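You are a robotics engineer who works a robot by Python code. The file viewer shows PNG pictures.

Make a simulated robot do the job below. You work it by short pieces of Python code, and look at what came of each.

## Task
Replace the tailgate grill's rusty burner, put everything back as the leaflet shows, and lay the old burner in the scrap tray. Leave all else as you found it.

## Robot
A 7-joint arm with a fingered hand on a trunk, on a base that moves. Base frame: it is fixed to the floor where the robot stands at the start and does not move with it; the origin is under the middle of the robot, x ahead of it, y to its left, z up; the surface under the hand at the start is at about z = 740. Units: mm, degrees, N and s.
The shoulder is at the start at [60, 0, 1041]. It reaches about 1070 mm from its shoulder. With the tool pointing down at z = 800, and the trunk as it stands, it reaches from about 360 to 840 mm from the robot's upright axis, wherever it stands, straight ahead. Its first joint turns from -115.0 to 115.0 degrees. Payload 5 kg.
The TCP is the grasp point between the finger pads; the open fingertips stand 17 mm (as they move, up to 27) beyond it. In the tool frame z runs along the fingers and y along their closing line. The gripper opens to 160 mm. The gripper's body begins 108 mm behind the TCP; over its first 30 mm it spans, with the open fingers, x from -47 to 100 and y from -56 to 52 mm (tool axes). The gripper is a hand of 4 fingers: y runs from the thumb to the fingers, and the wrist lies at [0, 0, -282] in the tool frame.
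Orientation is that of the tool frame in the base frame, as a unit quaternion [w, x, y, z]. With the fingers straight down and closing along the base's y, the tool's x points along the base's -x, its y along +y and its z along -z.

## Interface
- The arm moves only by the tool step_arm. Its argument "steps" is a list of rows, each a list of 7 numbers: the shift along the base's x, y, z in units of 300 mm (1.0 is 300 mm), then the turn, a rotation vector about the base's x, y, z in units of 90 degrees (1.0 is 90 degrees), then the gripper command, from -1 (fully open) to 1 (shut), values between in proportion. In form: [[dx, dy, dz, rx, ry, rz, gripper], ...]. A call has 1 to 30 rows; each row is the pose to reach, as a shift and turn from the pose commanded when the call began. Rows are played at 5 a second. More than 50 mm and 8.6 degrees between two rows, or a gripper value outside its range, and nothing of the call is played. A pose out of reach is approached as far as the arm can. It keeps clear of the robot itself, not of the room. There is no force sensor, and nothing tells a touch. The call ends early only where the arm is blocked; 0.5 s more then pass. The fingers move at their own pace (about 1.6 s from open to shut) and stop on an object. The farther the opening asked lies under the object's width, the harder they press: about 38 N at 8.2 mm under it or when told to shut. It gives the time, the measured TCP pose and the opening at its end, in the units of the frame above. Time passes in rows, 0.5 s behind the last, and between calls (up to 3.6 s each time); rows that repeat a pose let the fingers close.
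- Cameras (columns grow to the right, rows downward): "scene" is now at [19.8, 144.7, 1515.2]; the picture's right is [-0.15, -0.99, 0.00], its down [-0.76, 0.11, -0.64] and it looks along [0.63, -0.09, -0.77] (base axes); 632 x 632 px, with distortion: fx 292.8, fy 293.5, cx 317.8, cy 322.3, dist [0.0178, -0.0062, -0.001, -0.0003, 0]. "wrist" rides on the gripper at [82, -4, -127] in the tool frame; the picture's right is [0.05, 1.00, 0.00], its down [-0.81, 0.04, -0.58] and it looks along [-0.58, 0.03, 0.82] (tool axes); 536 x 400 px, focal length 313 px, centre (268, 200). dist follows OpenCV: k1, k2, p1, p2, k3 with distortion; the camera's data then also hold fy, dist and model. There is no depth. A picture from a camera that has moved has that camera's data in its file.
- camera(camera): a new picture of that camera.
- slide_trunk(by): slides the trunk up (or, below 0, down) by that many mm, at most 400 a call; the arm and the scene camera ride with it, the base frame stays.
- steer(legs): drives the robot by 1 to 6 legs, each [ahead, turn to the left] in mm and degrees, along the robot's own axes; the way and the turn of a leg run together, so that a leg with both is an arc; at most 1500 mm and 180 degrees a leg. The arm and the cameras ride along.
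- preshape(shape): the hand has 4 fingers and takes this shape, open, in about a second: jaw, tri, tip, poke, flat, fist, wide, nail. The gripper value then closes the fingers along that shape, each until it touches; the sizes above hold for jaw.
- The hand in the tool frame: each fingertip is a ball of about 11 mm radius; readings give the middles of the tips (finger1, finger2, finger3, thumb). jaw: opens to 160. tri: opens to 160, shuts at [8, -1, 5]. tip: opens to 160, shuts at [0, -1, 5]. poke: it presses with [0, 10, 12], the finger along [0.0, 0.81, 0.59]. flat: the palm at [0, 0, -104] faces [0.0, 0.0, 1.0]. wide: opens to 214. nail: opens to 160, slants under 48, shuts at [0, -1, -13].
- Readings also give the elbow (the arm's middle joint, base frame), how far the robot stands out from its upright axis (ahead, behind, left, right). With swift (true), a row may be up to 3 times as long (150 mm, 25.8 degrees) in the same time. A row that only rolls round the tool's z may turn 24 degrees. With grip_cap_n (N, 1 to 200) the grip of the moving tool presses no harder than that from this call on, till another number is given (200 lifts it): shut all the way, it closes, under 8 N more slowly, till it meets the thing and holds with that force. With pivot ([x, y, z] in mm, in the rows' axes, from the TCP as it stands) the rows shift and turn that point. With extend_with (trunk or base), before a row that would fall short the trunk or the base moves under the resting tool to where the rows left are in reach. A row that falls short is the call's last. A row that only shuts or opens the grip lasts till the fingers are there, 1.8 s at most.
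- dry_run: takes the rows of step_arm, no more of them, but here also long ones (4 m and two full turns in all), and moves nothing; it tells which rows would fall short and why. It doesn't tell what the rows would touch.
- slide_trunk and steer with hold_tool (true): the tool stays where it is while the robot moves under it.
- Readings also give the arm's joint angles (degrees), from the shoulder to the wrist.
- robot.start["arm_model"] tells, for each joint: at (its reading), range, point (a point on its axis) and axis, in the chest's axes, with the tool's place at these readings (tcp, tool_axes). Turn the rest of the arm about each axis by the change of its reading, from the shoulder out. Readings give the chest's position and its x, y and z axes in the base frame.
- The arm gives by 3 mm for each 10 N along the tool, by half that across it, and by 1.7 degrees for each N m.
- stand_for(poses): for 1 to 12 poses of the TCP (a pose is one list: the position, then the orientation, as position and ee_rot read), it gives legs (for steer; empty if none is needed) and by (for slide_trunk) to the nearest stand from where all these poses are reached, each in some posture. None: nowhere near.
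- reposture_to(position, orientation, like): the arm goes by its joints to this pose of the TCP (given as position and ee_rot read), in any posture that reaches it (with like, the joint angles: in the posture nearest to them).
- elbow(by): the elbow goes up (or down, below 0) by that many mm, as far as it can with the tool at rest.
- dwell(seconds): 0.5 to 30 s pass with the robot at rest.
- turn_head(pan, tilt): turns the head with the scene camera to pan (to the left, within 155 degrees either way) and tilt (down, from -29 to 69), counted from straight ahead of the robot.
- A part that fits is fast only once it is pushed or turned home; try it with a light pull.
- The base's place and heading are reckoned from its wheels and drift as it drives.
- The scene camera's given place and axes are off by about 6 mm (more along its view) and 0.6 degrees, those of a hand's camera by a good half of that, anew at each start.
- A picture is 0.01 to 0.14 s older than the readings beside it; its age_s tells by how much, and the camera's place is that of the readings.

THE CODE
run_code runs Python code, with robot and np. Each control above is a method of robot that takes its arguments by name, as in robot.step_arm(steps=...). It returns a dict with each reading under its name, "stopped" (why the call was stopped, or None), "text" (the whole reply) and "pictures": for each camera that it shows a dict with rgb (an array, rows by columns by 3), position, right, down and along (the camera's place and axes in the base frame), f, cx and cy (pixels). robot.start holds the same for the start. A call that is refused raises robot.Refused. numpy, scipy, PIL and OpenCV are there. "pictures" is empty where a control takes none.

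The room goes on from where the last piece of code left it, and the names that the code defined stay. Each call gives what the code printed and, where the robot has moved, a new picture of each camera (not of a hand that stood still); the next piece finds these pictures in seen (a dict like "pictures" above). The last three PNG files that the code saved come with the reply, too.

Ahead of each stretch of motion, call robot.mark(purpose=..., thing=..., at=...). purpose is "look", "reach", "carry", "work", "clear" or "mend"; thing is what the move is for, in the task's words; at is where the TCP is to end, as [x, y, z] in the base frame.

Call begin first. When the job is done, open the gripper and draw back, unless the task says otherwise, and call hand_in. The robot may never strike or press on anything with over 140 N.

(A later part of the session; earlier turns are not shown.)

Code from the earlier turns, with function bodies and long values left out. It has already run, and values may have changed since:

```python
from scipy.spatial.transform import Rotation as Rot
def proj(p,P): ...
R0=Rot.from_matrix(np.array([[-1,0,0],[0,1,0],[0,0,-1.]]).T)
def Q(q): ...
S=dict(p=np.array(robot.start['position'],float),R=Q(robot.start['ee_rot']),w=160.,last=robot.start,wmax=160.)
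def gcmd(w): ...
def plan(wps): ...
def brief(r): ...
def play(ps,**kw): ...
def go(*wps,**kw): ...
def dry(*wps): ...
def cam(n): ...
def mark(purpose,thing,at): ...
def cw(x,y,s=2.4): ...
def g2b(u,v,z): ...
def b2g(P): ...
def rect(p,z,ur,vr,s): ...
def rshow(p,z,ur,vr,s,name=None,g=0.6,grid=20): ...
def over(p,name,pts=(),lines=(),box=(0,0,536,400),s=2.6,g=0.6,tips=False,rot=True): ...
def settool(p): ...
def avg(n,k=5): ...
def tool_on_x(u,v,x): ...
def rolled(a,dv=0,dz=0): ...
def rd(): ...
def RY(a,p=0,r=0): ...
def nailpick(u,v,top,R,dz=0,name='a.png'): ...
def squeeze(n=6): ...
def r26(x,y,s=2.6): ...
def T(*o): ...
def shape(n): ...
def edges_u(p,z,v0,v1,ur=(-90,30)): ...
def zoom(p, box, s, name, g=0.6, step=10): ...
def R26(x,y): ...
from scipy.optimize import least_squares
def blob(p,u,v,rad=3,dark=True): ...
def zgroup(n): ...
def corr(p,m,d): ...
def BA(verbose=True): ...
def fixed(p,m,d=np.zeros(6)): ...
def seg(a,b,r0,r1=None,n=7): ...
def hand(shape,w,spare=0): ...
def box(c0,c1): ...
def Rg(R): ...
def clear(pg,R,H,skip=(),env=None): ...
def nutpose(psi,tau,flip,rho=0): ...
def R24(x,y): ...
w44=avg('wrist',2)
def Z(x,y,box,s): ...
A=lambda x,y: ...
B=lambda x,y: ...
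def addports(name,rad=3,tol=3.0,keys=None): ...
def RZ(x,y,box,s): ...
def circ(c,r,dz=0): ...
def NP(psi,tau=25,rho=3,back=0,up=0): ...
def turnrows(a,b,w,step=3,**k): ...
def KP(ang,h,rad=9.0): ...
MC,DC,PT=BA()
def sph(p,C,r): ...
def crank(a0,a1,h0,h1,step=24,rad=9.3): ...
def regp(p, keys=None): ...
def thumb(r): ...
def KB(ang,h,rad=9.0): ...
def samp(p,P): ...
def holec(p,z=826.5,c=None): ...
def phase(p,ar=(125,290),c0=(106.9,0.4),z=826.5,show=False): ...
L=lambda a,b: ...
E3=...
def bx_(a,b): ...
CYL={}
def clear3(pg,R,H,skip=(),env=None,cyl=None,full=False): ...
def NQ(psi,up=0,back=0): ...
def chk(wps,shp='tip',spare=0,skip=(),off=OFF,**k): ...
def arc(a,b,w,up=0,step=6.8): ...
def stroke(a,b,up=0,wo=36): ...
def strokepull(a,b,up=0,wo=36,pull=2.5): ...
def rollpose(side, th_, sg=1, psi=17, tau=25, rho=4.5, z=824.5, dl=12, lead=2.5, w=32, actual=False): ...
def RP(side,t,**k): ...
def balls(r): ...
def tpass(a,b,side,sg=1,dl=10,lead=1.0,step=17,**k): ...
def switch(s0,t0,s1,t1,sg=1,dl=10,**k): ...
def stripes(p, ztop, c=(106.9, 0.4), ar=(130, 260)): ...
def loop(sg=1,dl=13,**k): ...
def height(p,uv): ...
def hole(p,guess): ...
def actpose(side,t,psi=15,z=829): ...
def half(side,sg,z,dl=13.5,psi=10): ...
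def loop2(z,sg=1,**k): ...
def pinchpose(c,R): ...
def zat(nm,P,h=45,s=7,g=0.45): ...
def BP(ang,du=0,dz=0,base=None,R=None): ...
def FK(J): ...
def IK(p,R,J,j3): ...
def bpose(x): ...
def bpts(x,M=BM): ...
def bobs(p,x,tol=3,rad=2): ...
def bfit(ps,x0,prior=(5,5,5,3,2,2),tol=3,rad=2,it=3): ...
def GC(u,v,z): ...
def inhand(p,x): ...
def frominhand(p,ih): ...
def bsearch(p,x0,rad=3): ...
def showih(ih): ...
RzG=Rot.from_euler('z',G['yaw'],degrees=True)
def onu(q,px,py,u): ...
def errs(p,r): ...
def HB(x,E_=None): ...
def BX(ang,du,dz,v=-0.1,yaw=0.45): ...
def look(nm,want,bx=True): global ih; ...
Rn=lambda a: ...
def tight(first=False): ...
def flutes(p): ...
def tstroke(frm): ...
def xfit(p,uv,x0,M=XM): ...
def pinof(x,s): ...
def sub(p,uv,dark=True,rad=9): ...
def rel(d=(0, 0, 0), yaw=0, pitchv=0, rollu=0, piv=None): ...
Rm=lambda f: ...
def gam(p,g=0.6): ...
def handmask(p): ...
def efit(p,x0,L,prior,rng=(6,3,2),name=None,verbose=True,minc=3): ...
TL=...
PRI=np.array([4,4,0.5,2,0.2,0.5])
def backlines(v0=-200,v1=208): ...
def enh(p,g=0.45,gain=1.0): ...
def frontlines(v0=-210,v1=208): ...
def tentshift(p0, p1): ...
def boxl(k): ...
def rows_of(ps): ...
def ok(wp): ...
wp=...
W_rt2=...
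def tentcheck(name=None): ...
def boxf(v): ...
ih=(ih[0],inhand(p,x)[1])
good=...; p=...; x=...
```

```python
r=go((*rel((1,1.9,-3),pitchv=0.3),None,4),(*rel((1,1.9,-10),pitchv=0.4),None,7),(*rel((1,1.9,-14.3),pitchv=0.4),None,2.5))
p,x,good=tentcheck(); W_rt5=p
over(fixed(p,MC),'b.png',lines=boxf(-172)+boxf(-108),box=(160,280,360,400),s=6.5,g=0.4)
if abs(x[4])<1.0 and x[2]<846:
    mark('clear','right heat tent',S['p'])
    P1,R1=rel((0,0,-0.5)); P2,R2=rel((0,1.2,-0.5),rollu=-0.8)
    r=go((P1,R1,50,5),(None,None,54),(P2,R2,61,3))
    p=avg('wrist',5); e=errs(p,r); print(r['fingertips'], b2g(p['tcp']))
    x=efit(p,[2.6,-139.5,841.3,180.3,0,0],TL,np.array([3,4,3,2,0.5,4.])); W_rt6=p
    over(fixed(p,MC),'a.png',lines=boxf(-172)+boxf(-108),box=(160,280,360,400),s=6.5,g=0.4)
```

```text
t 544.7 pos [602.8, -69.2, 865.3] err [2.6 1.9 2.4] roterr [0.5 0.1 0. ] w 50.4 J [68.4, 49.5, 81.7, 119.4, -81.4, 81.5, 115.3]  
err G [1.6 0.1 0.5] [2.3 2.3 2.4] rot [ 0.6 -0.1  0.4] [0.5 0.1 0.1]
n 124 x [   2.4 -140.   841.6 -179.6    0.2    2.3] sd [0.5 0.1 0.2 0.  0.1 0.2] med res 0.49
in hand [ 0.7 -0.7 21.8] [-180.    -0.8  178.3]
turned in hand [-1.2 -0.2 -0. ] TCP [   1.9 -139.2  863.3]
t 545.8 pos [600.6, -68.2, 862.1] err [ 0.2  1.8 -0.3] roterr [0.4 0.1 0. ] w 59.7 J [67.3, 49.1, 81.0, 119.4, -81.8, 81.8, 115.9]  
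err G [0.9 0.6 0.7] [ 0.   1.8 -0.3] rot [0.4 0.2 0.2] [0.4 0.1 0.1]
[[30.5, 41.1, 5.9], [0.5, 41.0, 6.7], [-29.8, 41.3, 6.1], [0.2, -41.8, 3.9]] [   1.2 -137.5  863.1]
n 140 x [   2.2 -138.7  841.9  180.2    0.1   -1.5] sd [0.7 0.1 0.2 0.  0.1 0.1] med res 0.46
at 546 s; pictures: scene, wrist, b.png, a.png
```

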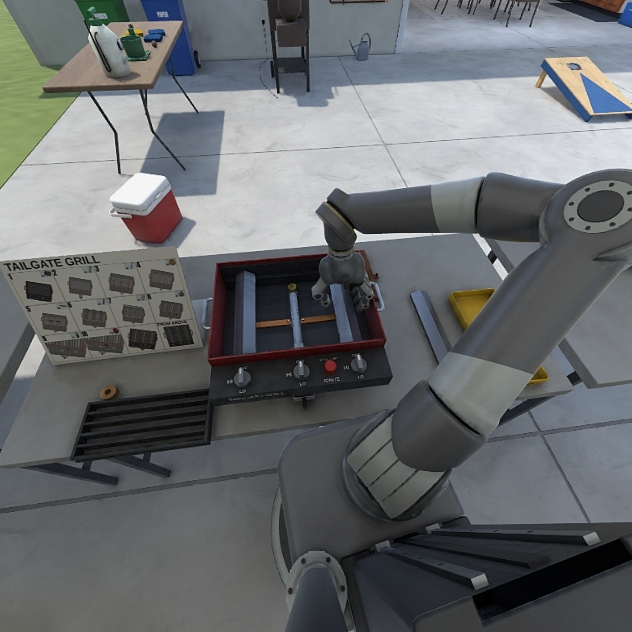

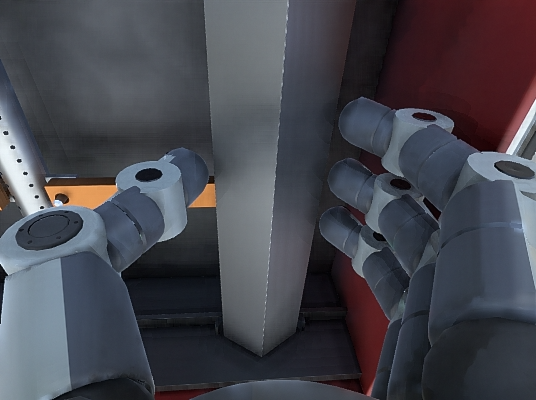

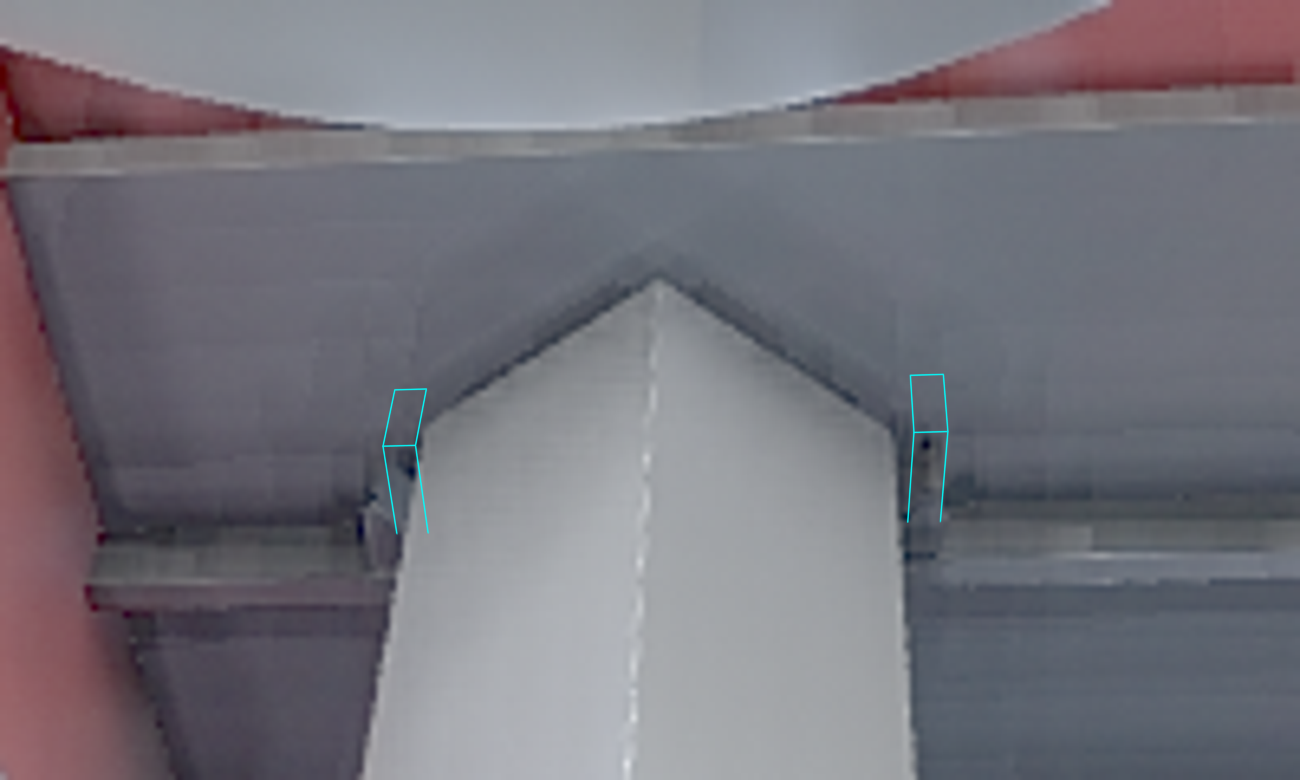

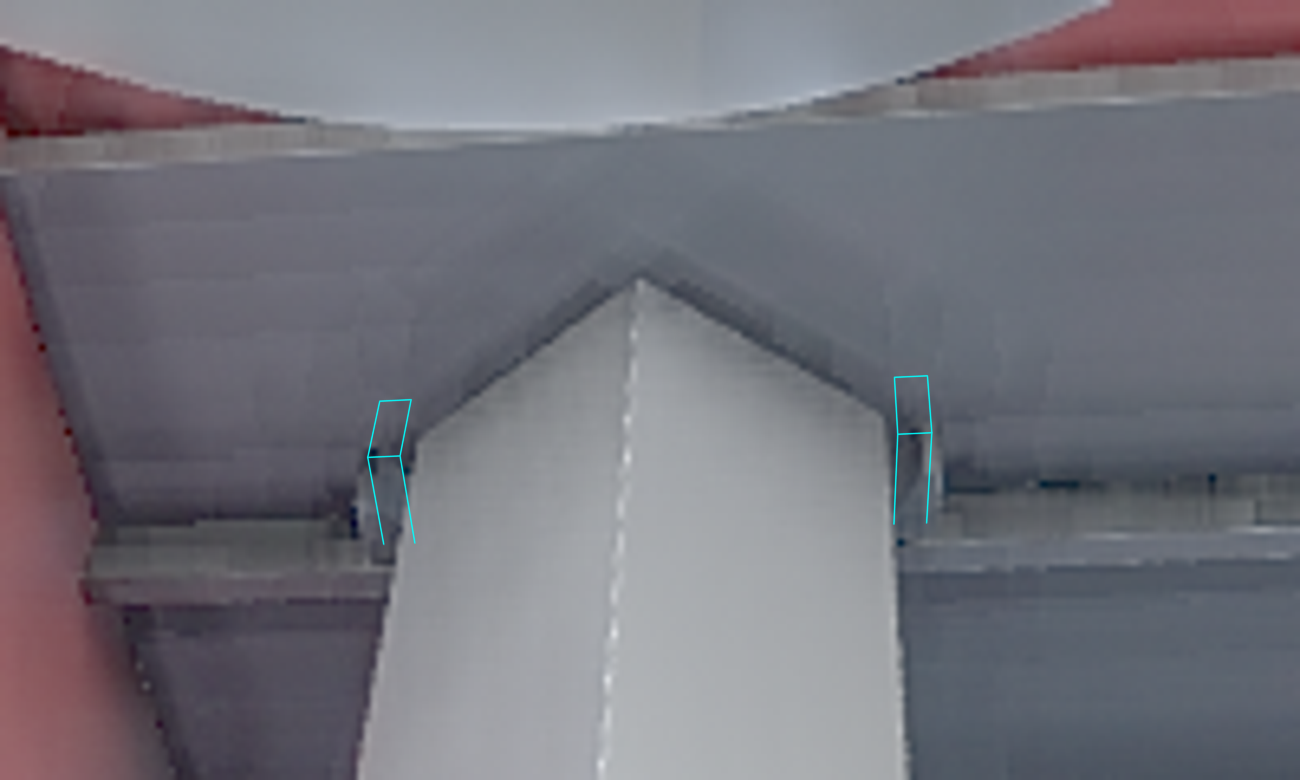

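```python
E=np.array([1.2,1.0,0.8]); RE=np.array([0,0.3,0.2])
R=RY(0.3)
wp=[(*rel((0,3,30)),62,18),(g2b(0,-135,945),RY(-172,0,3),66,35),(g2b(-30,-300,965),RY(-95),70,45),(g2b(-55,-420,900),RY(-15),70,45),(GC(-55.9,-426.8,810),R,70,40)]
if ok(wp):
    mark('reach','middle heat tent',g2b(-55.9,-426.8,758))
    r=go(*wp,grip_cap_n=15)
    p=avg('wrist',4); e=errs(p,r); print(r['fingertips'],b2g(p['tcp']))
    x=efit(p,[-55.9,-427.4,738,0.6,0,0],TL,PRI,name='a.png'); W_mt0=p
```

```text
every row is in reach
t 551.7 pos [505.8, -349.0, 808.9] err [ 0.2  0.7 -0.3] roterr [-0.5 -0.2  0.3] w 69.0 J [101.9, 65.5, 81.0, 113.9, -96.0, 86.2, -101.0]  
err G [ 1.5  1.7 -0.4] [ 0.1  0.7 -0.3] rot [-0.5 -0.2  0.5] [-0.5 -0.2  0.3]
[[30.6, 45.2, 6.2], [0.1, 44.6, 5.9], [-30.1, 45.5, 6.3], [-0.3, -47.0, 3.8]] [ -55.6 -426.1  808.8]
n 140 x [ -55.5 -424.4  737.3    0.4    0.1   -0.5] sd [0.6 0.1 0.3 0.  0.2 0.2] med res 0.49
at 552 s; pictures: scene, wrist, a.png
```

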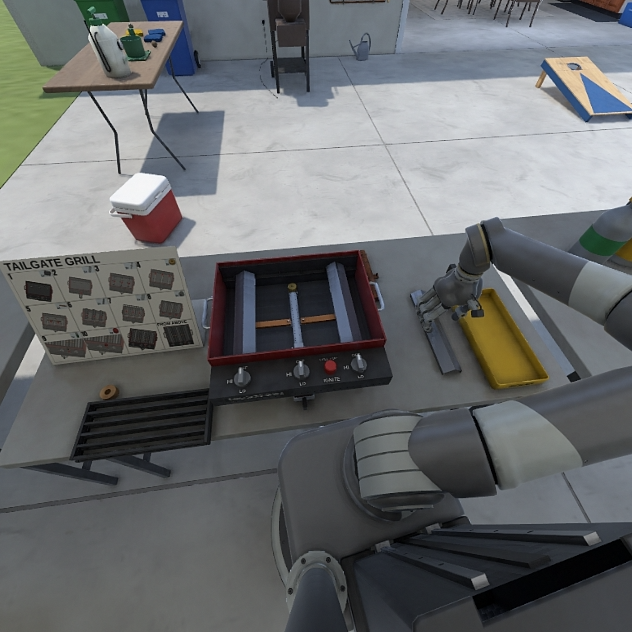

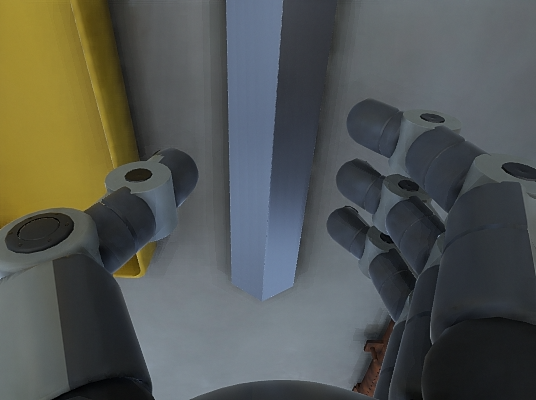

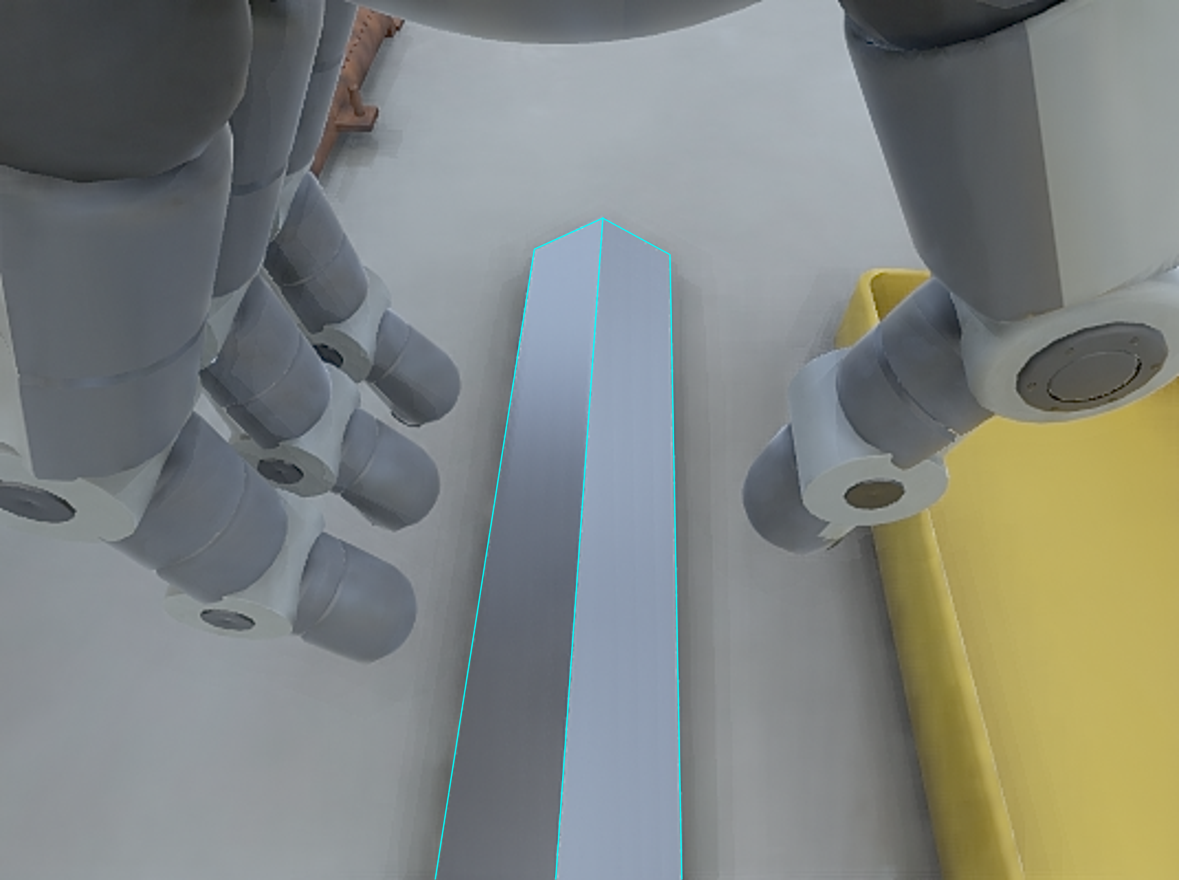

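```python
r=go((*rel((0.1,2.3,-36),yaw=-0.3,rollu=0.4),70,25),(*rel((0.1,2.3,-46),yaw=-0.3,rollu=0.4),68,10),(*rel((0.1,2.3,-51.3),yaw=-0.3,rollu=0.4),66,5.5),(None,None,40),(None,None,40),grip_cap_n=15)
print(r['fingertips'])
p=avg('wrist',4); e=errs(p,r); print(b2g(p['tcp']))
x=efit(p,[-55.5,-424.4,737.3,0.4,0,0],TL,np.array([4,4,2,2,0.3,3.]),name='a.png'); W_mt1=p
ih=inhand(p,x); showih(ih)
if ih[0][2]<21.8 and 50<r['gripper_width']<55:
    mark('carry','middle heat tent',g2b(2.4,1,863))
    E=np.array([1.8,2.0,0.8]); RE=np.array([-0.3,0.0,0.3]); ih=(ih[0]+[0,0,0.4],ih[1])
    wp=[(*rel((0,0,3)),None,3),(*rel((0,0,10)),None,7),(*rel((0,0,40)),None,15),(g2b(-50,-400,895),RY(0),None,40),(g2b(-35,-310,948),RY(0),None,45),(g2b(-5,-50,950),RY(0),None,45),(*HB([2.2,0.3,918,0.3,0,0]),None,30),(*HB([2.2,0.3,902,0.3,0,0]),None,10)]
    if ok(wp):
        r=go(*wp); p,x,good=tentcheck(); W_mt2=p
        over(fixed(p,MC),'b.png',lines=backlines(),box=(60,220,440,380),s=3.6,g=0.45)
```

```text
t 553.9 pos [507.4, -346.3, 758.7] err [1.4 1.1 0.8] roterr [-0.2 -0.1  0.2] w 51.4 J [100.2, 69.7, 76.2, 114.2, -99.6, 82.4, -97.3]  
[[30.4, 37.6, 6.5], [-0.7, 37.0, 5.5], [-30.1, 37.2, 5.8], [0.3, -37.4, 4.1]]
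err G [0.9 2.  0.3] [1.2 1.3 0.8] rot [-0.2 -0.1  0.4] [-0.2 -0.1  0.2]
[ -56.1 -423.5  758.2]
n 126 x [ -55.  -423.8  737.     0.4    0.1   -0.7] sd [0.7 0.1 0.2 0.  0.1 0.2] med res 0.49
in hand [-1.  -0.3 21.2] [-180.    -0.3  179. ]
every row is in reach
t 558.4 pos [619.7, 66.0, 921.4] err [ 2.5  0.6 -1.4] roterr [-0.3 -0.1  0.3] w 40.7 J [56.2, 54.0, 91.9, 114.5, -82.8, 91.0, -54.8]  
err G [ 2.8 -1.  -1.2] [ 2.4  0.9 -1.4] rot [-0.3 -0.1  0.5] [-0.3 -0.1  0.3]
n 66 x [  4.3  -4.3 889.9   1.6   3.6  -7.9] sd [1.5 0.3 0.7 0.1 0.5 0.7] med res 1.18
in hand [-2.1 -2.1 31.7] [179.   -4.  171.1]
turned in hand [-7.9  3.6  1.3] TCP [  2.1  -2.7 921.6]
at 558 s; pictures: scene, wrist, a.png, b.png
```

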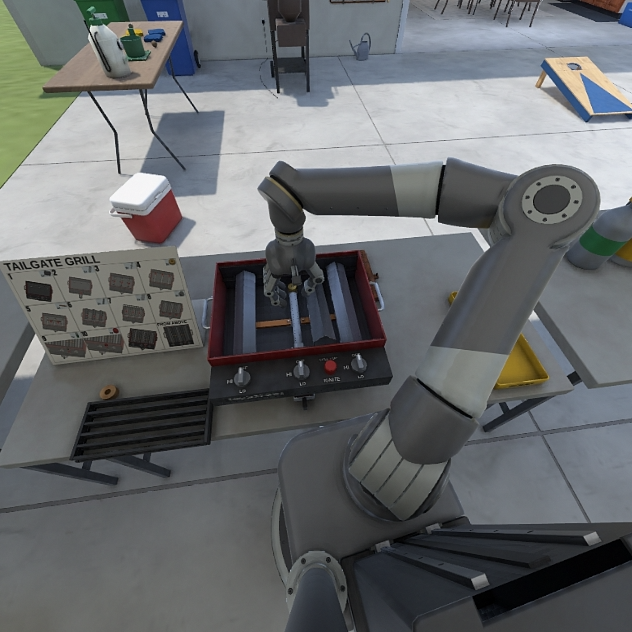

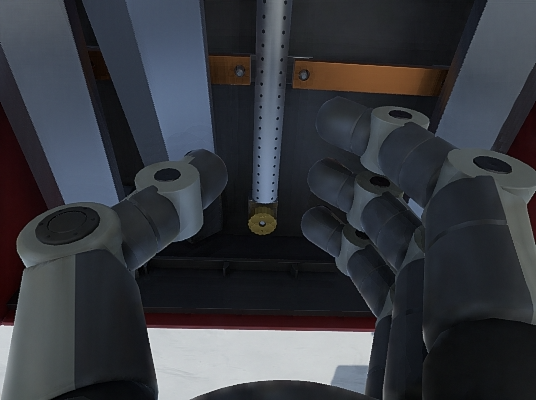

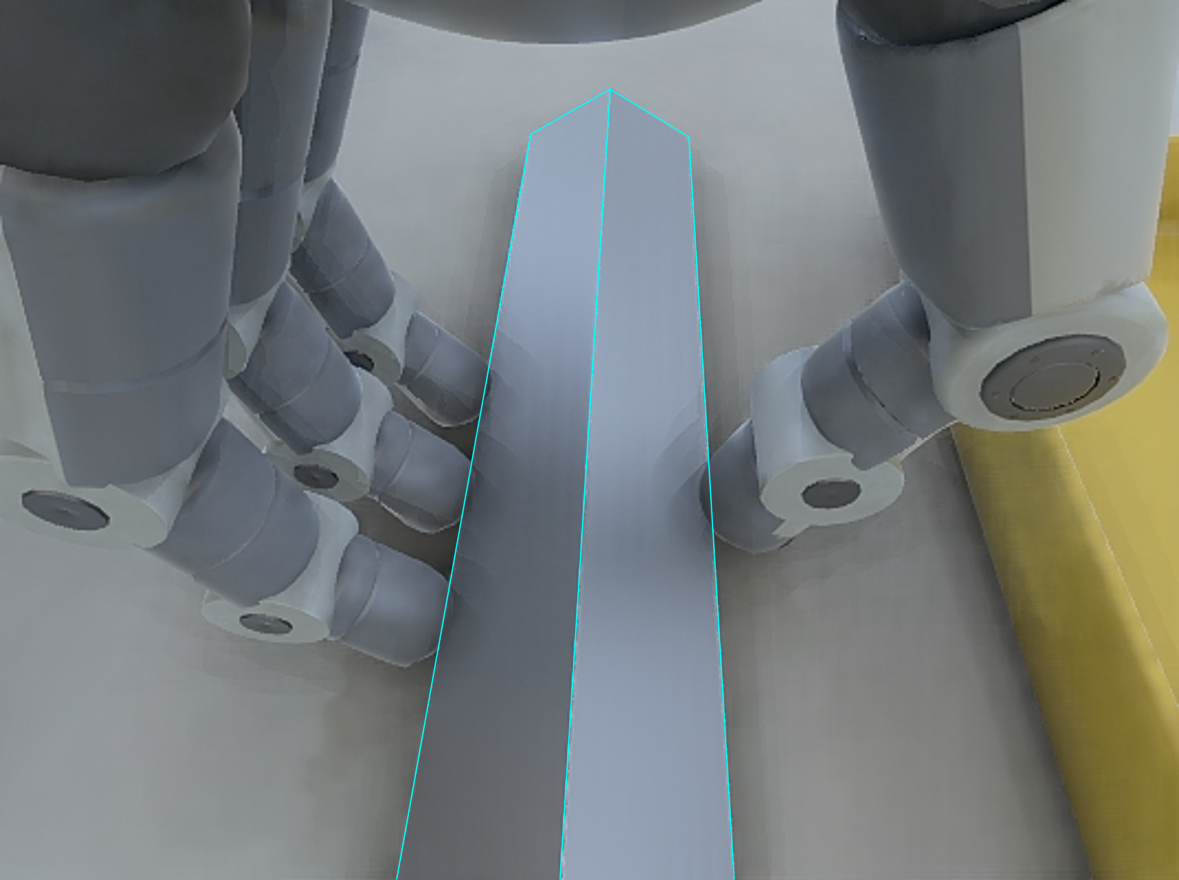

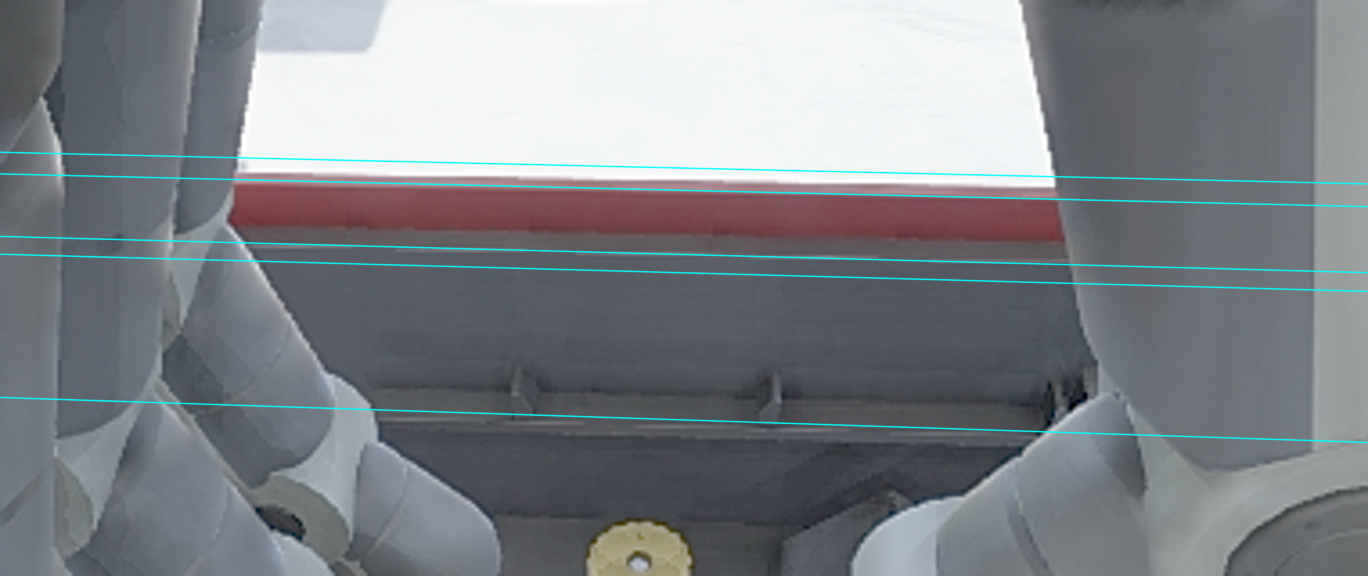

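```python
p=avg('wrist',8); W_mf0=p; s=avg('scene',10); S_mf0=s
over(fixed(p,MC),'a.png',box=(0,0,330,300),s=4,g=0.5)
zoom(s,(270,240,400,380),9,'b.png',g=0.55)
zoom(p,(0,0,300,300),4.2,'c.png',g=0.5,step=20)
print(CYL)
for k in E3:
    if '-140' in k or k.endswith('0') or k=='floor': print(k,E3[k])
```

```text
{'tube-140': ('u', (-140.3, 821), 11, (-103, 82)), 'nut-140': ('z', (106.9, -140.3), 13.3, (813, 826.5)), 'tube0': ('u', (0.4, 821), 11, (-103, 82)), 'tube140': ('u', (139.8, 821), 11, (-103, 82)), 'nut140': ('z', (106.9, 139.8), 13.3, (813, 826.5))}
floor (array([-160., -214.,  780.]), array([160. , 214. , 789.5]))
pegb-140-1 (array([ 143.5, -174.5,  840. ]), array([ 156. , -170.5,  852. ]))
pegf-140-1 (array([-156. , -174.5,  840. ]), array([-143.5, -170.5,  852. ]))
pegb-1401 (array([ 143.5, -110.5,  840. ]), array([ 156. , -106.5,  852. ]))
pegf-1401 (array([-156. , -110.5,  840. ]), array([-143.5, -106.5,  852. ]))
post-140 (array([  91. , -154.3,  789. ]), array([ 121. , -126.3,  813. ]))
wedge-140 (array([  81. , -151.1,  808. ]), array([  84. , -129.5,  829.5]))
wedgeb-140 (array([  81. , -151.1,  808. ]), array([  88. , -129.5,  822. ]))
fbox-140 (array([-150. , -158.3,  789. ]), array([-102. , -122.3,  836. ]))
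pin-140-1 (array([ -37. , -171.3,  815. ]), array([ -17. , -151.3,  826. ]))
pinn-140-1 (array([ -29.5, -163.8,  815. ]), array([ -24.5, -158.8,  840. ]))
pin-1401 (array([ -37. , -129.3,  815. ]), array([ -17. , -109.3,  826. ]))
pinn-1401 (array([ -29.5, -121.8,  815. ]), array([ -24.5, -116.8,  840. ]))
post0 (array([ 91. , -13.6, 789. ]), array([121. ,  14.4, 813. ]))
wedge0 (array([ 81. , -10.4, 808. ]), array([ 84. ,  11.2, 829.5]))
wedgeb0 (array([ 81. , -10.4, 808. ]), array([ 88. ,  11.2, 822. ]))
fbox0 (array([-150. ,  -17.6,  789. ]), array([-102. ,   18.4,  836. ]))
post140 (array([ 91. , 125.8, 789. ]), array([121. , 153.8, 813. ]))
wedge140 (array([ 81., 129., 808.]), array([ 84. , 150.6, 829.5]))
wedgeb140 (array([ 81., 129., 808.]), array([ 88. , 150.6, 822. ]))
fbox140 (array([-150. ,  121.8,  789. ]), array([-102. ,  157.8,  836. ]))
at 558 s; pictures: a.png, b.png, c.png
```

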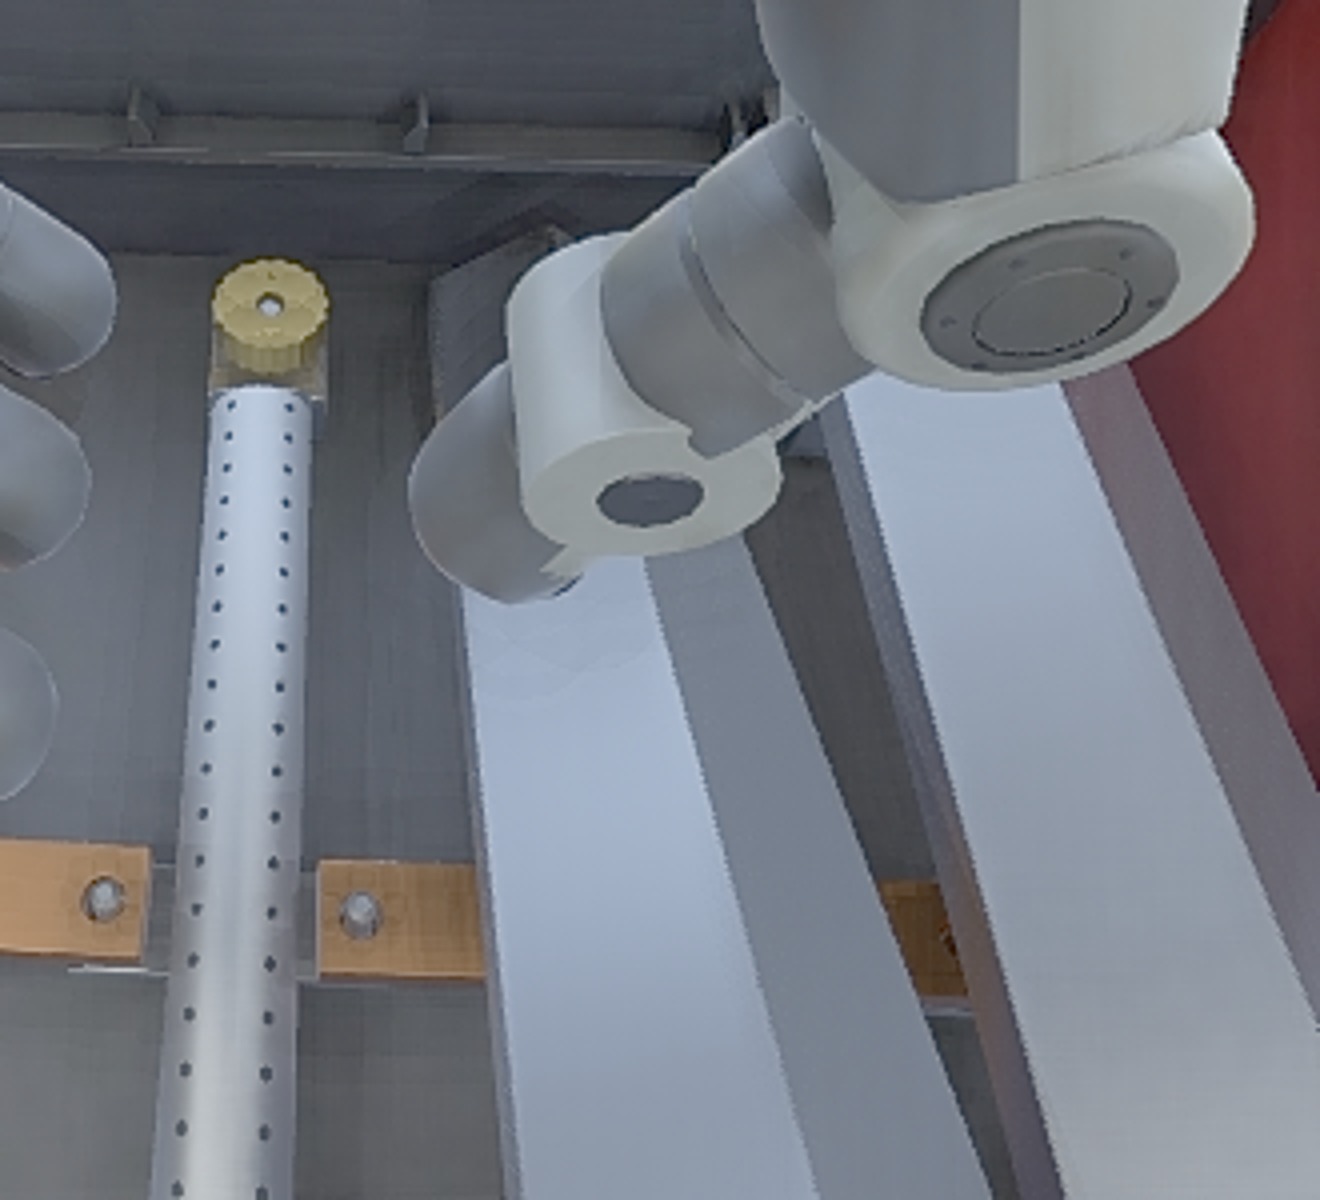

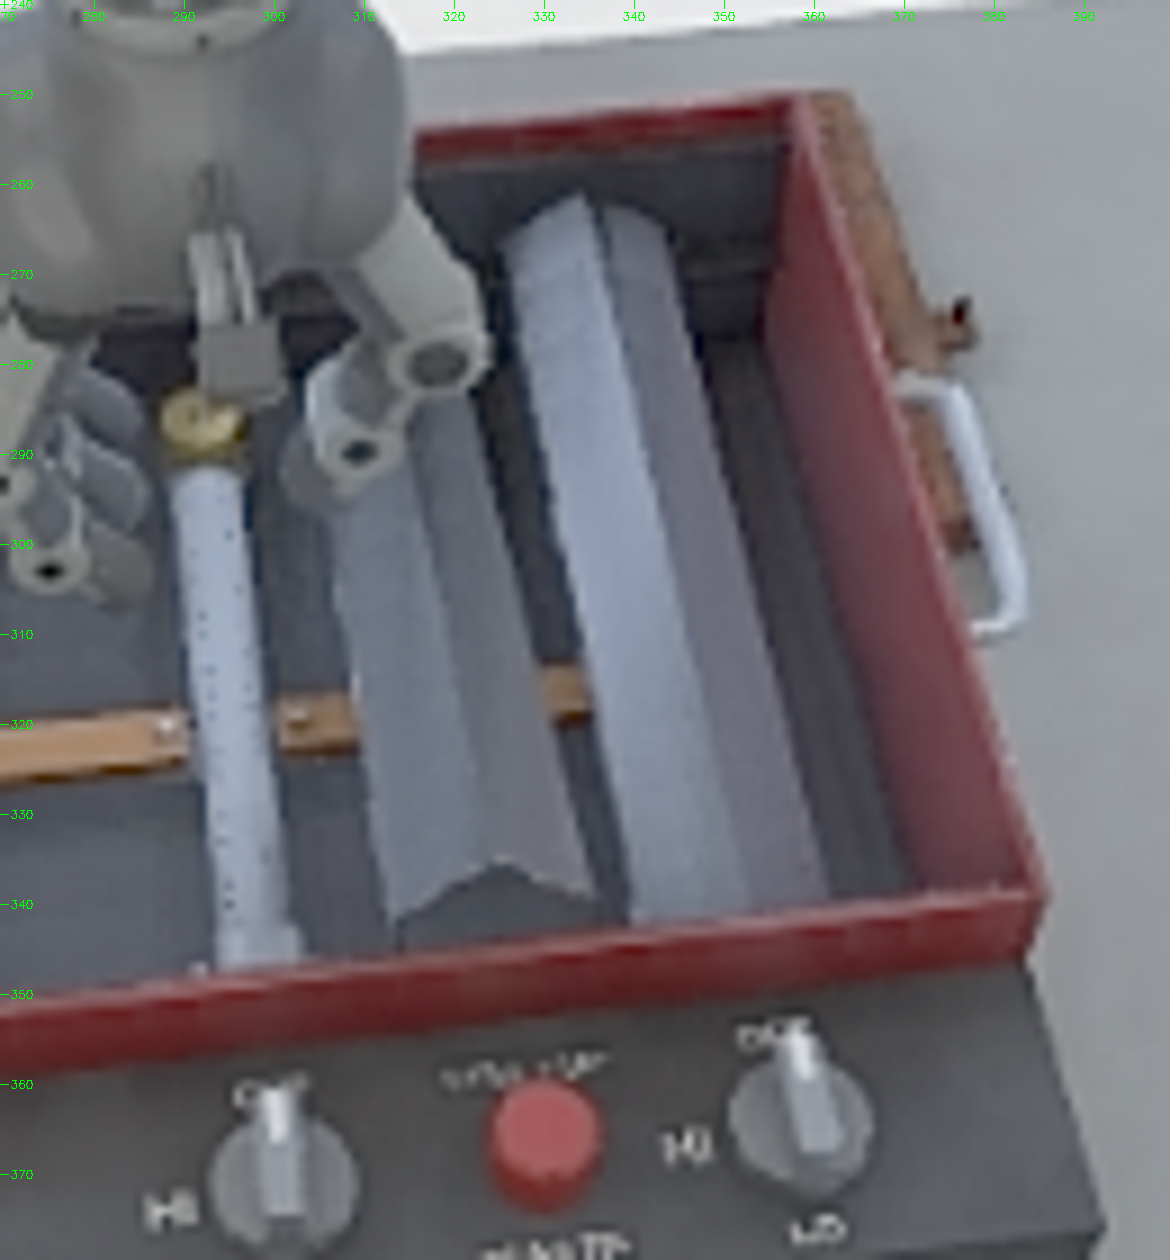

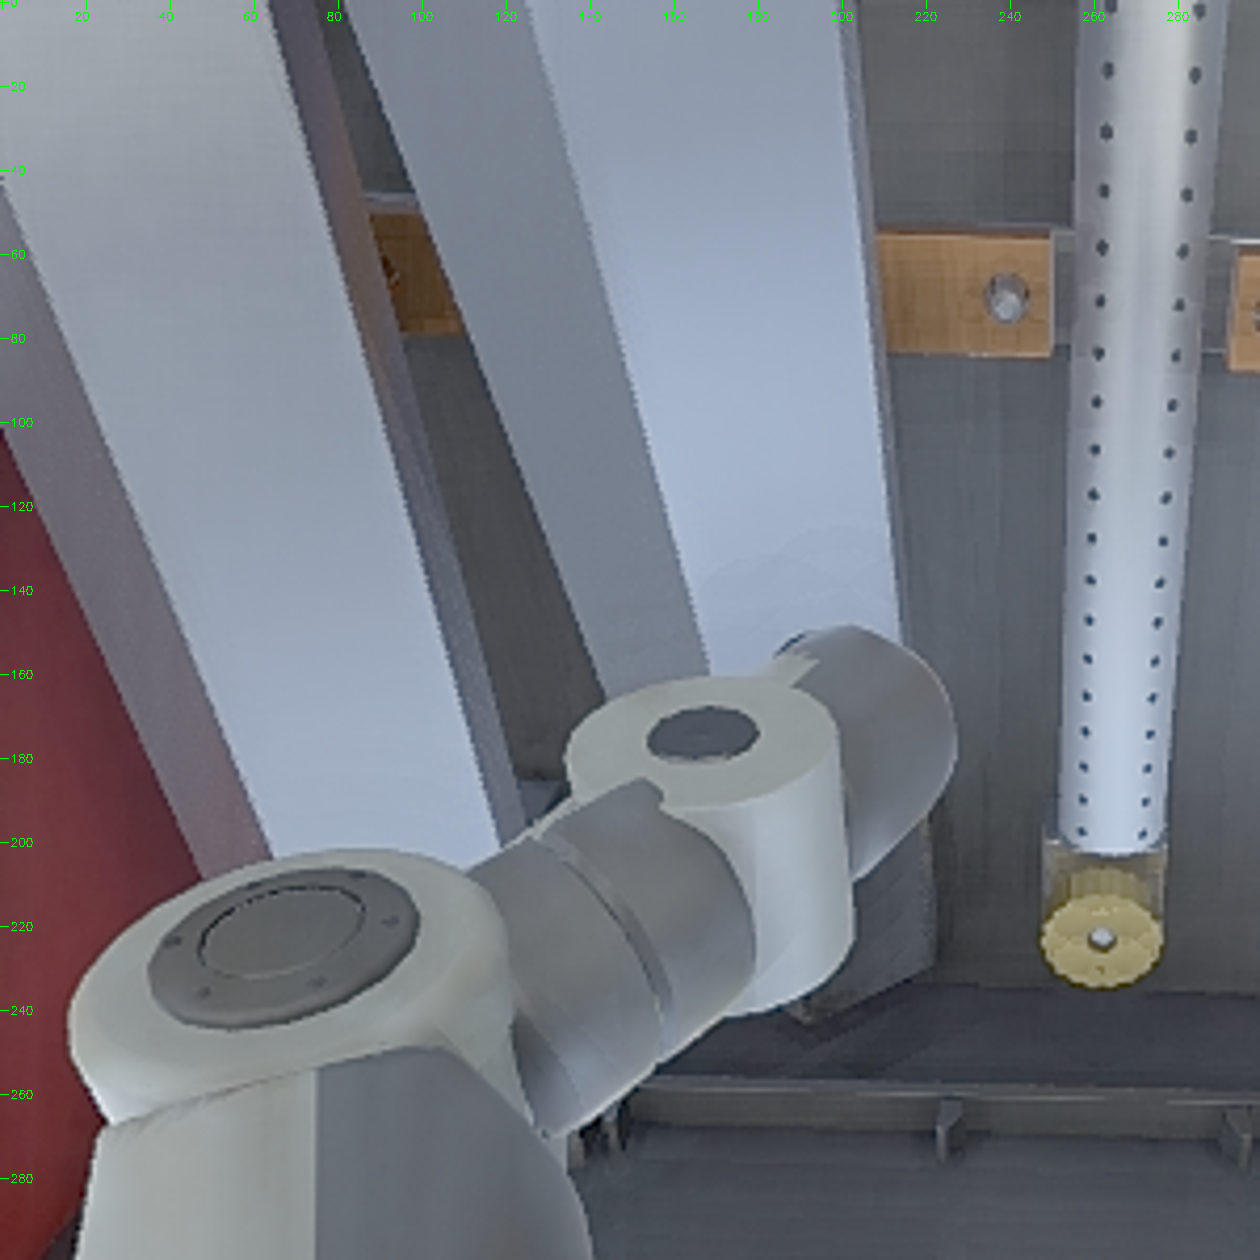

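```python
q=fixed(W_mf0,MC)
pts={'ridge':[(124.5,0),(168.5,159)],'L':[(200,0),(212.5,148)],'R':[(82,0),(144,165)]}
def f(x):
    res=[]
    for k,(yy,zz) in {'ridge':(0,29),'L':(28,12.5),'R':(-28,12.5)}.items():
        a,b=proj(q,bpts(x,np.array([[-80,yy,zz],[100,yy,zz]]))); n=np.array([-(b-a)[1],(b-a)[0]]); n/=np.linalg.norm(n)
        res+=[(np.array(u)-a)@n for u in pts[k]]
    res+=list(proj(q,bpts(x,np.array([[147,0,29]])))[0]-[191.5,243.5])+list(proj(q,bpts(x,np.array([[147,28,12.5]])))[0]-[221.5,229.5])
    res+=[x[5]/2]
    return np.array(res)
s_=least_squares(f,[0,-68,822,0,12,0]); print(s_.x.round(1),s_.fun.round(1))
x=efit(W_mf0,s_.x,TL,np.array([3,4,3,2,2,2.]),rng=(3,2),name='a.png'); XF=x
print(bpts(x,np.array([[147,28,0],[147,-28,0],[-147,28,0],[-147,-28,0],[-20,28,0],[147,0,29],[-147,0,29]]))); 
print(np.array([b2g(v) for v in bpts(x,np.array([[147,28,0],[147,-28,0],[-147,28,0],[-147,-28,0],[-20,28,0],[147,0,29],[-147,0,29]]))]).round(1))
print(proj(S_mf0,bpts(x,np.array([[-147,28,12.5],[-147,-28,12.5],[-147,0,29]]))))
xr=efit(W_mf0,[2.2,-138.7,841.9,0.2,0,0],TL,np.array([1,4,3,2,0.5,2.]),rng=(4,2),name='b.png')
```

```text
[ -2.7 -67.5 837.4  -1.1  19.8   1.3] [ 0.6  0.1 -0.6  0.9 -0.5 -0.1 -0.1 -0.8 -0.4  0.9  0.7]
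n 82 x [-12.  -67.  841.6  -0.1  17.9   1.4] sd [2.  0.2 0.9 0.2 0.4 0.2] med res 0.44
[[740.   11.3 797.1]
 [732.2 -44.1 795.8]
 [462.7  48.3 887.5]
 [454.9  -7.1 886.2]
 [582.5  32.4 848.5]
 [744.8 -18.3 824. ]
 [467.5  18.7 914.4]]
[[ 128.1  -39.3  797.1]
 [ 127.6  -95.3  795.8]
 [-151.6  -38.8  887.5]
 [-152.2  -94.8  886.2]
 [ -30.8  -39.   848.5]
 [ 136.8  -68.   824. ]
 [-143.   -67.5  914.4]]
[[315.4 343.5]
 [338.3 341.4]
 [326.9 337.2]]
n 56 x [   2.2 -136.9  846.5    0.2    0.     2.1] sd [1.  0.4 0.5 0.3 0.4 0.2] med res 0.28
at 558 s; pictures: a.png, b.png
```

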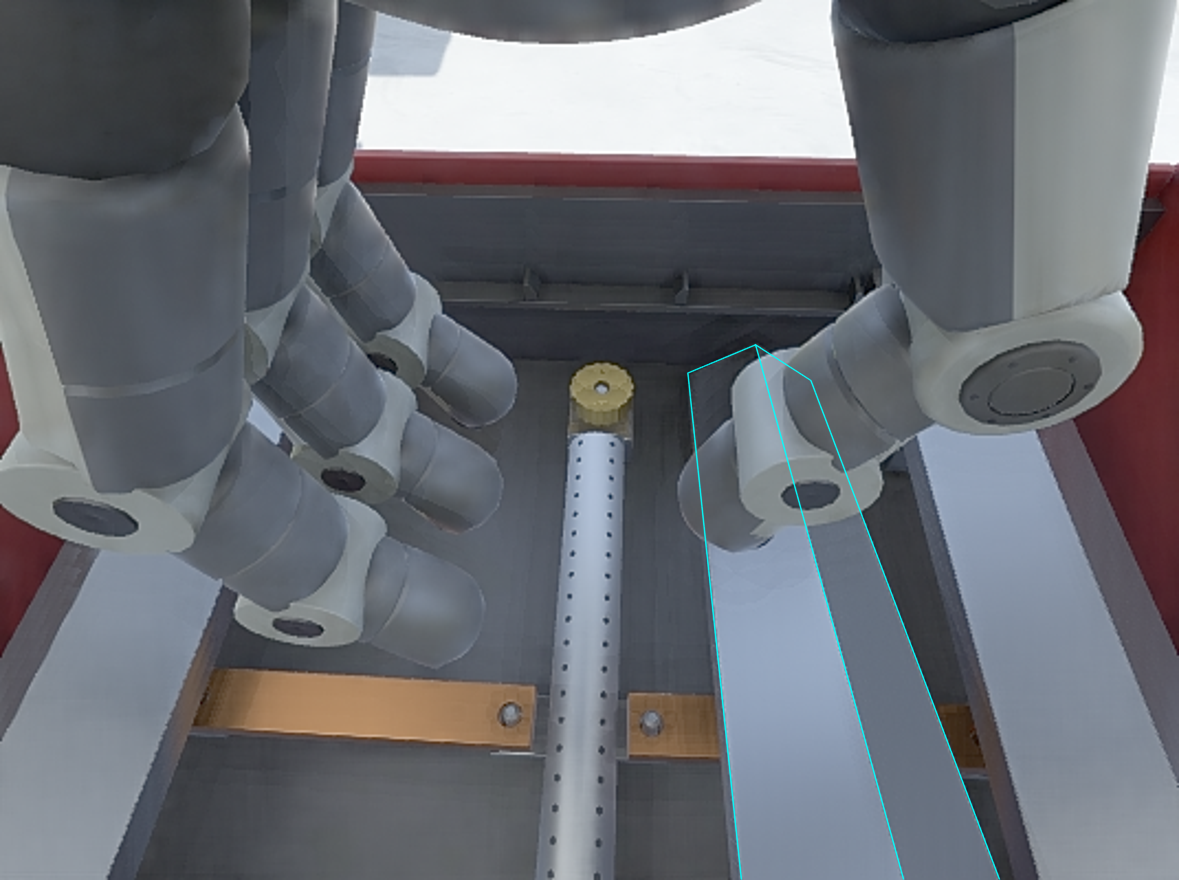

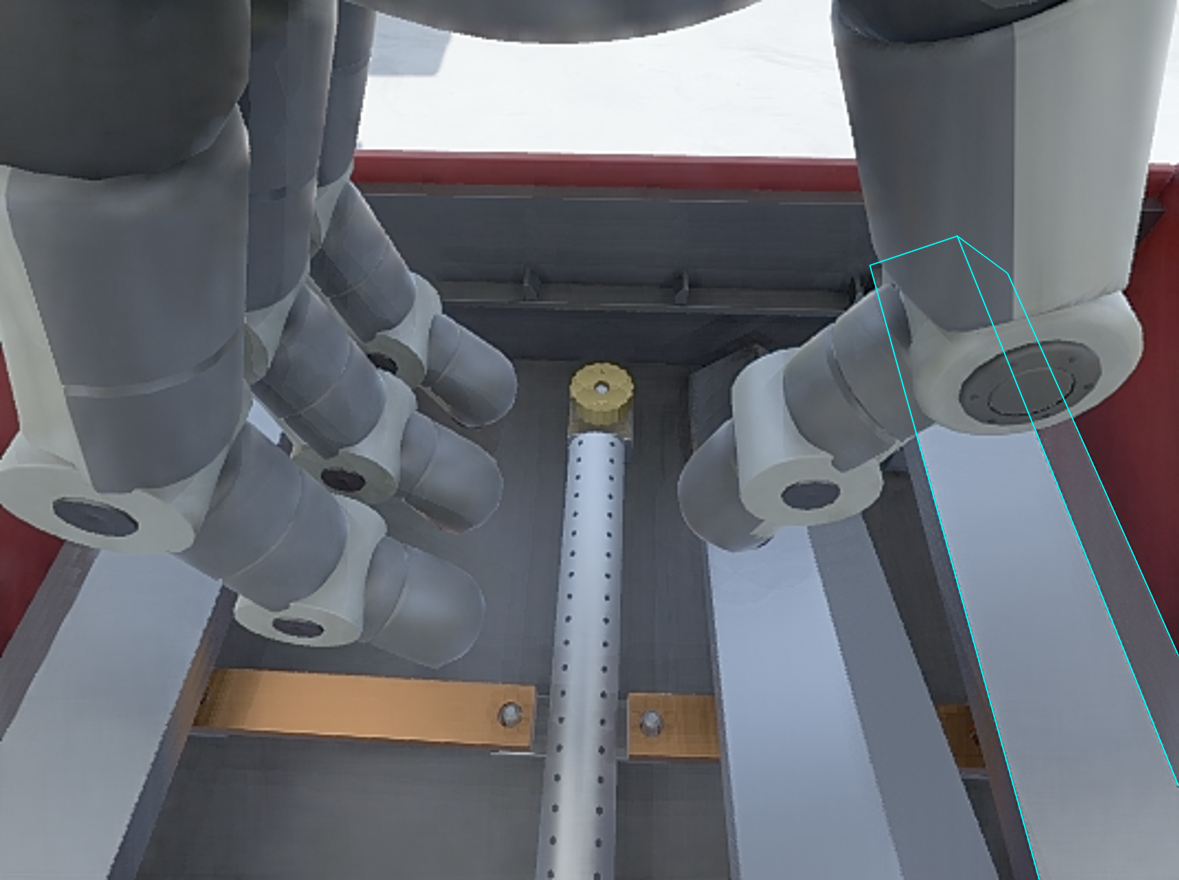

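```python
XF=np.array([-11,-67.2,838.5,-0.3,19.3,0])
def gpose(x,s,h,dy=0.7,roll=0):
    c,Rb=bpose(x); return c+Rb.apply([s,dy,h]),RzG*Rb*Rot.from_euler('x',roll,degrees=True)*R0
def tentdist(P,v0,z0=841.7):
    poly=np.array([[v0+28,z0],[v0+28,z0+12.5],[v0,z0+29],[v0-28,z0+12.5],[v0-28,z0]]); d=np.full(len(P),1e9)
    for a,b in zip(poly[:-1],poly[1:]):
        t=np.clip(((P[:,1:3]-a)@(b-a))/((b-a)@(b-a)),0,1); d=np.minimum(d,np.linalg.norm(P[:,1:3]-a-t[:,None]*(b-a),axis=1))
    return d
for s__ in (-65,-72,-78,-85):
  for h in (13,15):
    row=[]
    for w,dy in ((53,0.7),(62,2),(66,4)):
        pg,R_=gpose(XF,s__,h,dy); H=hand('jaw',w); th=H['th']; P=pg+Rg(R_).apply(th[:,:3])
        row.append((round(float((tentdist(P,-139)-th[:,3]).min()),1),clear3(pg,R_,H)))
    print(s__,h,pg.round(1),row)
print(efit(W_mf0,[2.2,139.3,841.5,0.4,0,0],TL,np.array([1,4,3,2,0.5,2.]),rng=(4,2)))
```

```text
-65 13 [-68.  -62.9 872.3] [(-0.4, (10.3, 'f3', 'pinn0-1')), (-0.0, (9.5, 'f3', 'pinn0-1')), (-0.1, (9.5, 'f3', 'pinn0-1'))]
-65 15 [-67.4 -62.9 874.1] [(-0.3, (11.5, 'f3', 'pinn0-1')), (-0.3, (10.7, 'f3', 'pinn0-1')), (-0.3, (10.7, 'f3', 'pinn0-1'))]
-72 13 [-74.6 -62.9 874.6] [(-0.7, (16.2, 'f3', 'pinn0-1')), (-0.6, (15.6, 'f3', 'pinn0-1')), (-0.7, (15.6, 'f3', 'pinn0-1'))]
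-72 15 [-74.  -62.9 876.5] [(0.3, (17.1, 'f3', 'pinn0-1')), (-0.8, (16.5, 'f3', 'pinn0-1')), (-0.9, (16.5, 'f3', 'pinn0-1'))]
-78 13 [-80.3 -62.8 876.5] [(0.4, (21.6, 'f3', 'pinn0-1')), (-0.9, (21.1, 'f3', 'pinn0-1')), (-1.0, (18.5, 'f3', 'tube0'))]
-78 15 [-79.6 -62.8 878.4] [(2.1, (22.4, 'f3', 'pinn0-1')), (0.5, (21.9, 'f3', 'pinn0-1')), (0.6, (20.1, 'f3', 'tube0'))]
-85 13 [-86.9 -62.8 878.9] [(2.5, (21.0, 'f1', 'gl_f')), (0.9, (21.0, 'f1', 'gl_f')), (1.0, (20.4, 'f3', 'tube0'))]
-85 15 [-86.2 -62.8 880.8] [(4.1, (21.6, 'f1', 'gl_f')), (2.5, (21.7, 'f1', 'gl_f')), (2.6, (21.7, 'f1', 'gl_f'))]
n 29 x [  2.2 133.7 845.4   0.3   0.   -2.5] sd [1.  0.8 0.9 0.4 0.5 0.3] med res 0.26
[  2.2 133.7 845.4   0.3   0.   -2.5]
at 558 s; pictures: none, as the robot has not moved
```

```python
E=np.array([2.2,0.6,-0.8]); RE=np.array([-0.3,-0.1,0.4])
def CM(pg,R_): return g2b(*(pg-E)),Rot.from_rotvec(np.radians(-RE))*R_
pg,R_=gpose(XF,-83,62,1.5); print(pg)
mark('mend','middle heat tent',g2b(*gpose(XF,-83,14,1.5)[0]))
wp=[(g2b(-25,-35,932),RY(0,-9),55,30),(*CM(pg,R_),63,30)]
if ok(wp):
    r=go(*wp,grip_cap_n=200)
    p=avg('wrist',6); e=errs(p,r); print(r['fingertips'],b2g(p['tcp'])); W_mf1=p
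    x=efit(p,XF,TL,np.array([3,4,3,2,1,2.]),name='a.png')
    TL2=TL+[((-147,0,29),(-147,28,12.5)),((-147,0,29),(-147,-28,12.5))]
    x=efit(p,x,TL2,np.array([3,4,3,2,1,2.]),name='b.png'); showih(inhand(p,x))
```

```text
[-68.8 -65.4 924.4]
every row is in reach
t 559.6 pos [541.2, 13.4, 925.1] err [ 2.1  2.5 -0.1] roterr [-0.3 -0.1  0.1] w 62.4 J [61.7, 54.2, 88.8, 113.1, -74.6, 105.7, -70.9]  
err G [2.4 1.5 0.2] [ 1.8  2.8 -0.1] rot [-0.3 -0.2  0.3] [-0.3 -0.1  0.1]
[[30.8, 41.7, 5.5], [0.1, 41.2, 5.7], [-29.5, 41.6, 6.2], [0.0, -44.7, 4.2]] [-68.6 -64.5 925.5]
n 186 x [ -7.9 -66.5 839.2  -0.4  18.7  -0.2] sd [1.  0.1 0.6 0.  0.2 0.2] med res 0.48
n 198 x [ -9.4 -66.6 839.9  -0.4  18.5  -0.7] sd [0.1 0.1 0.2 0.  0.1 0.2] med res 0.49
in hand [-84.1  -1.7  61.3] [-180.     0.7  179.3]
at 560 s; pictures: scene, wrist, a.png, b.png
```

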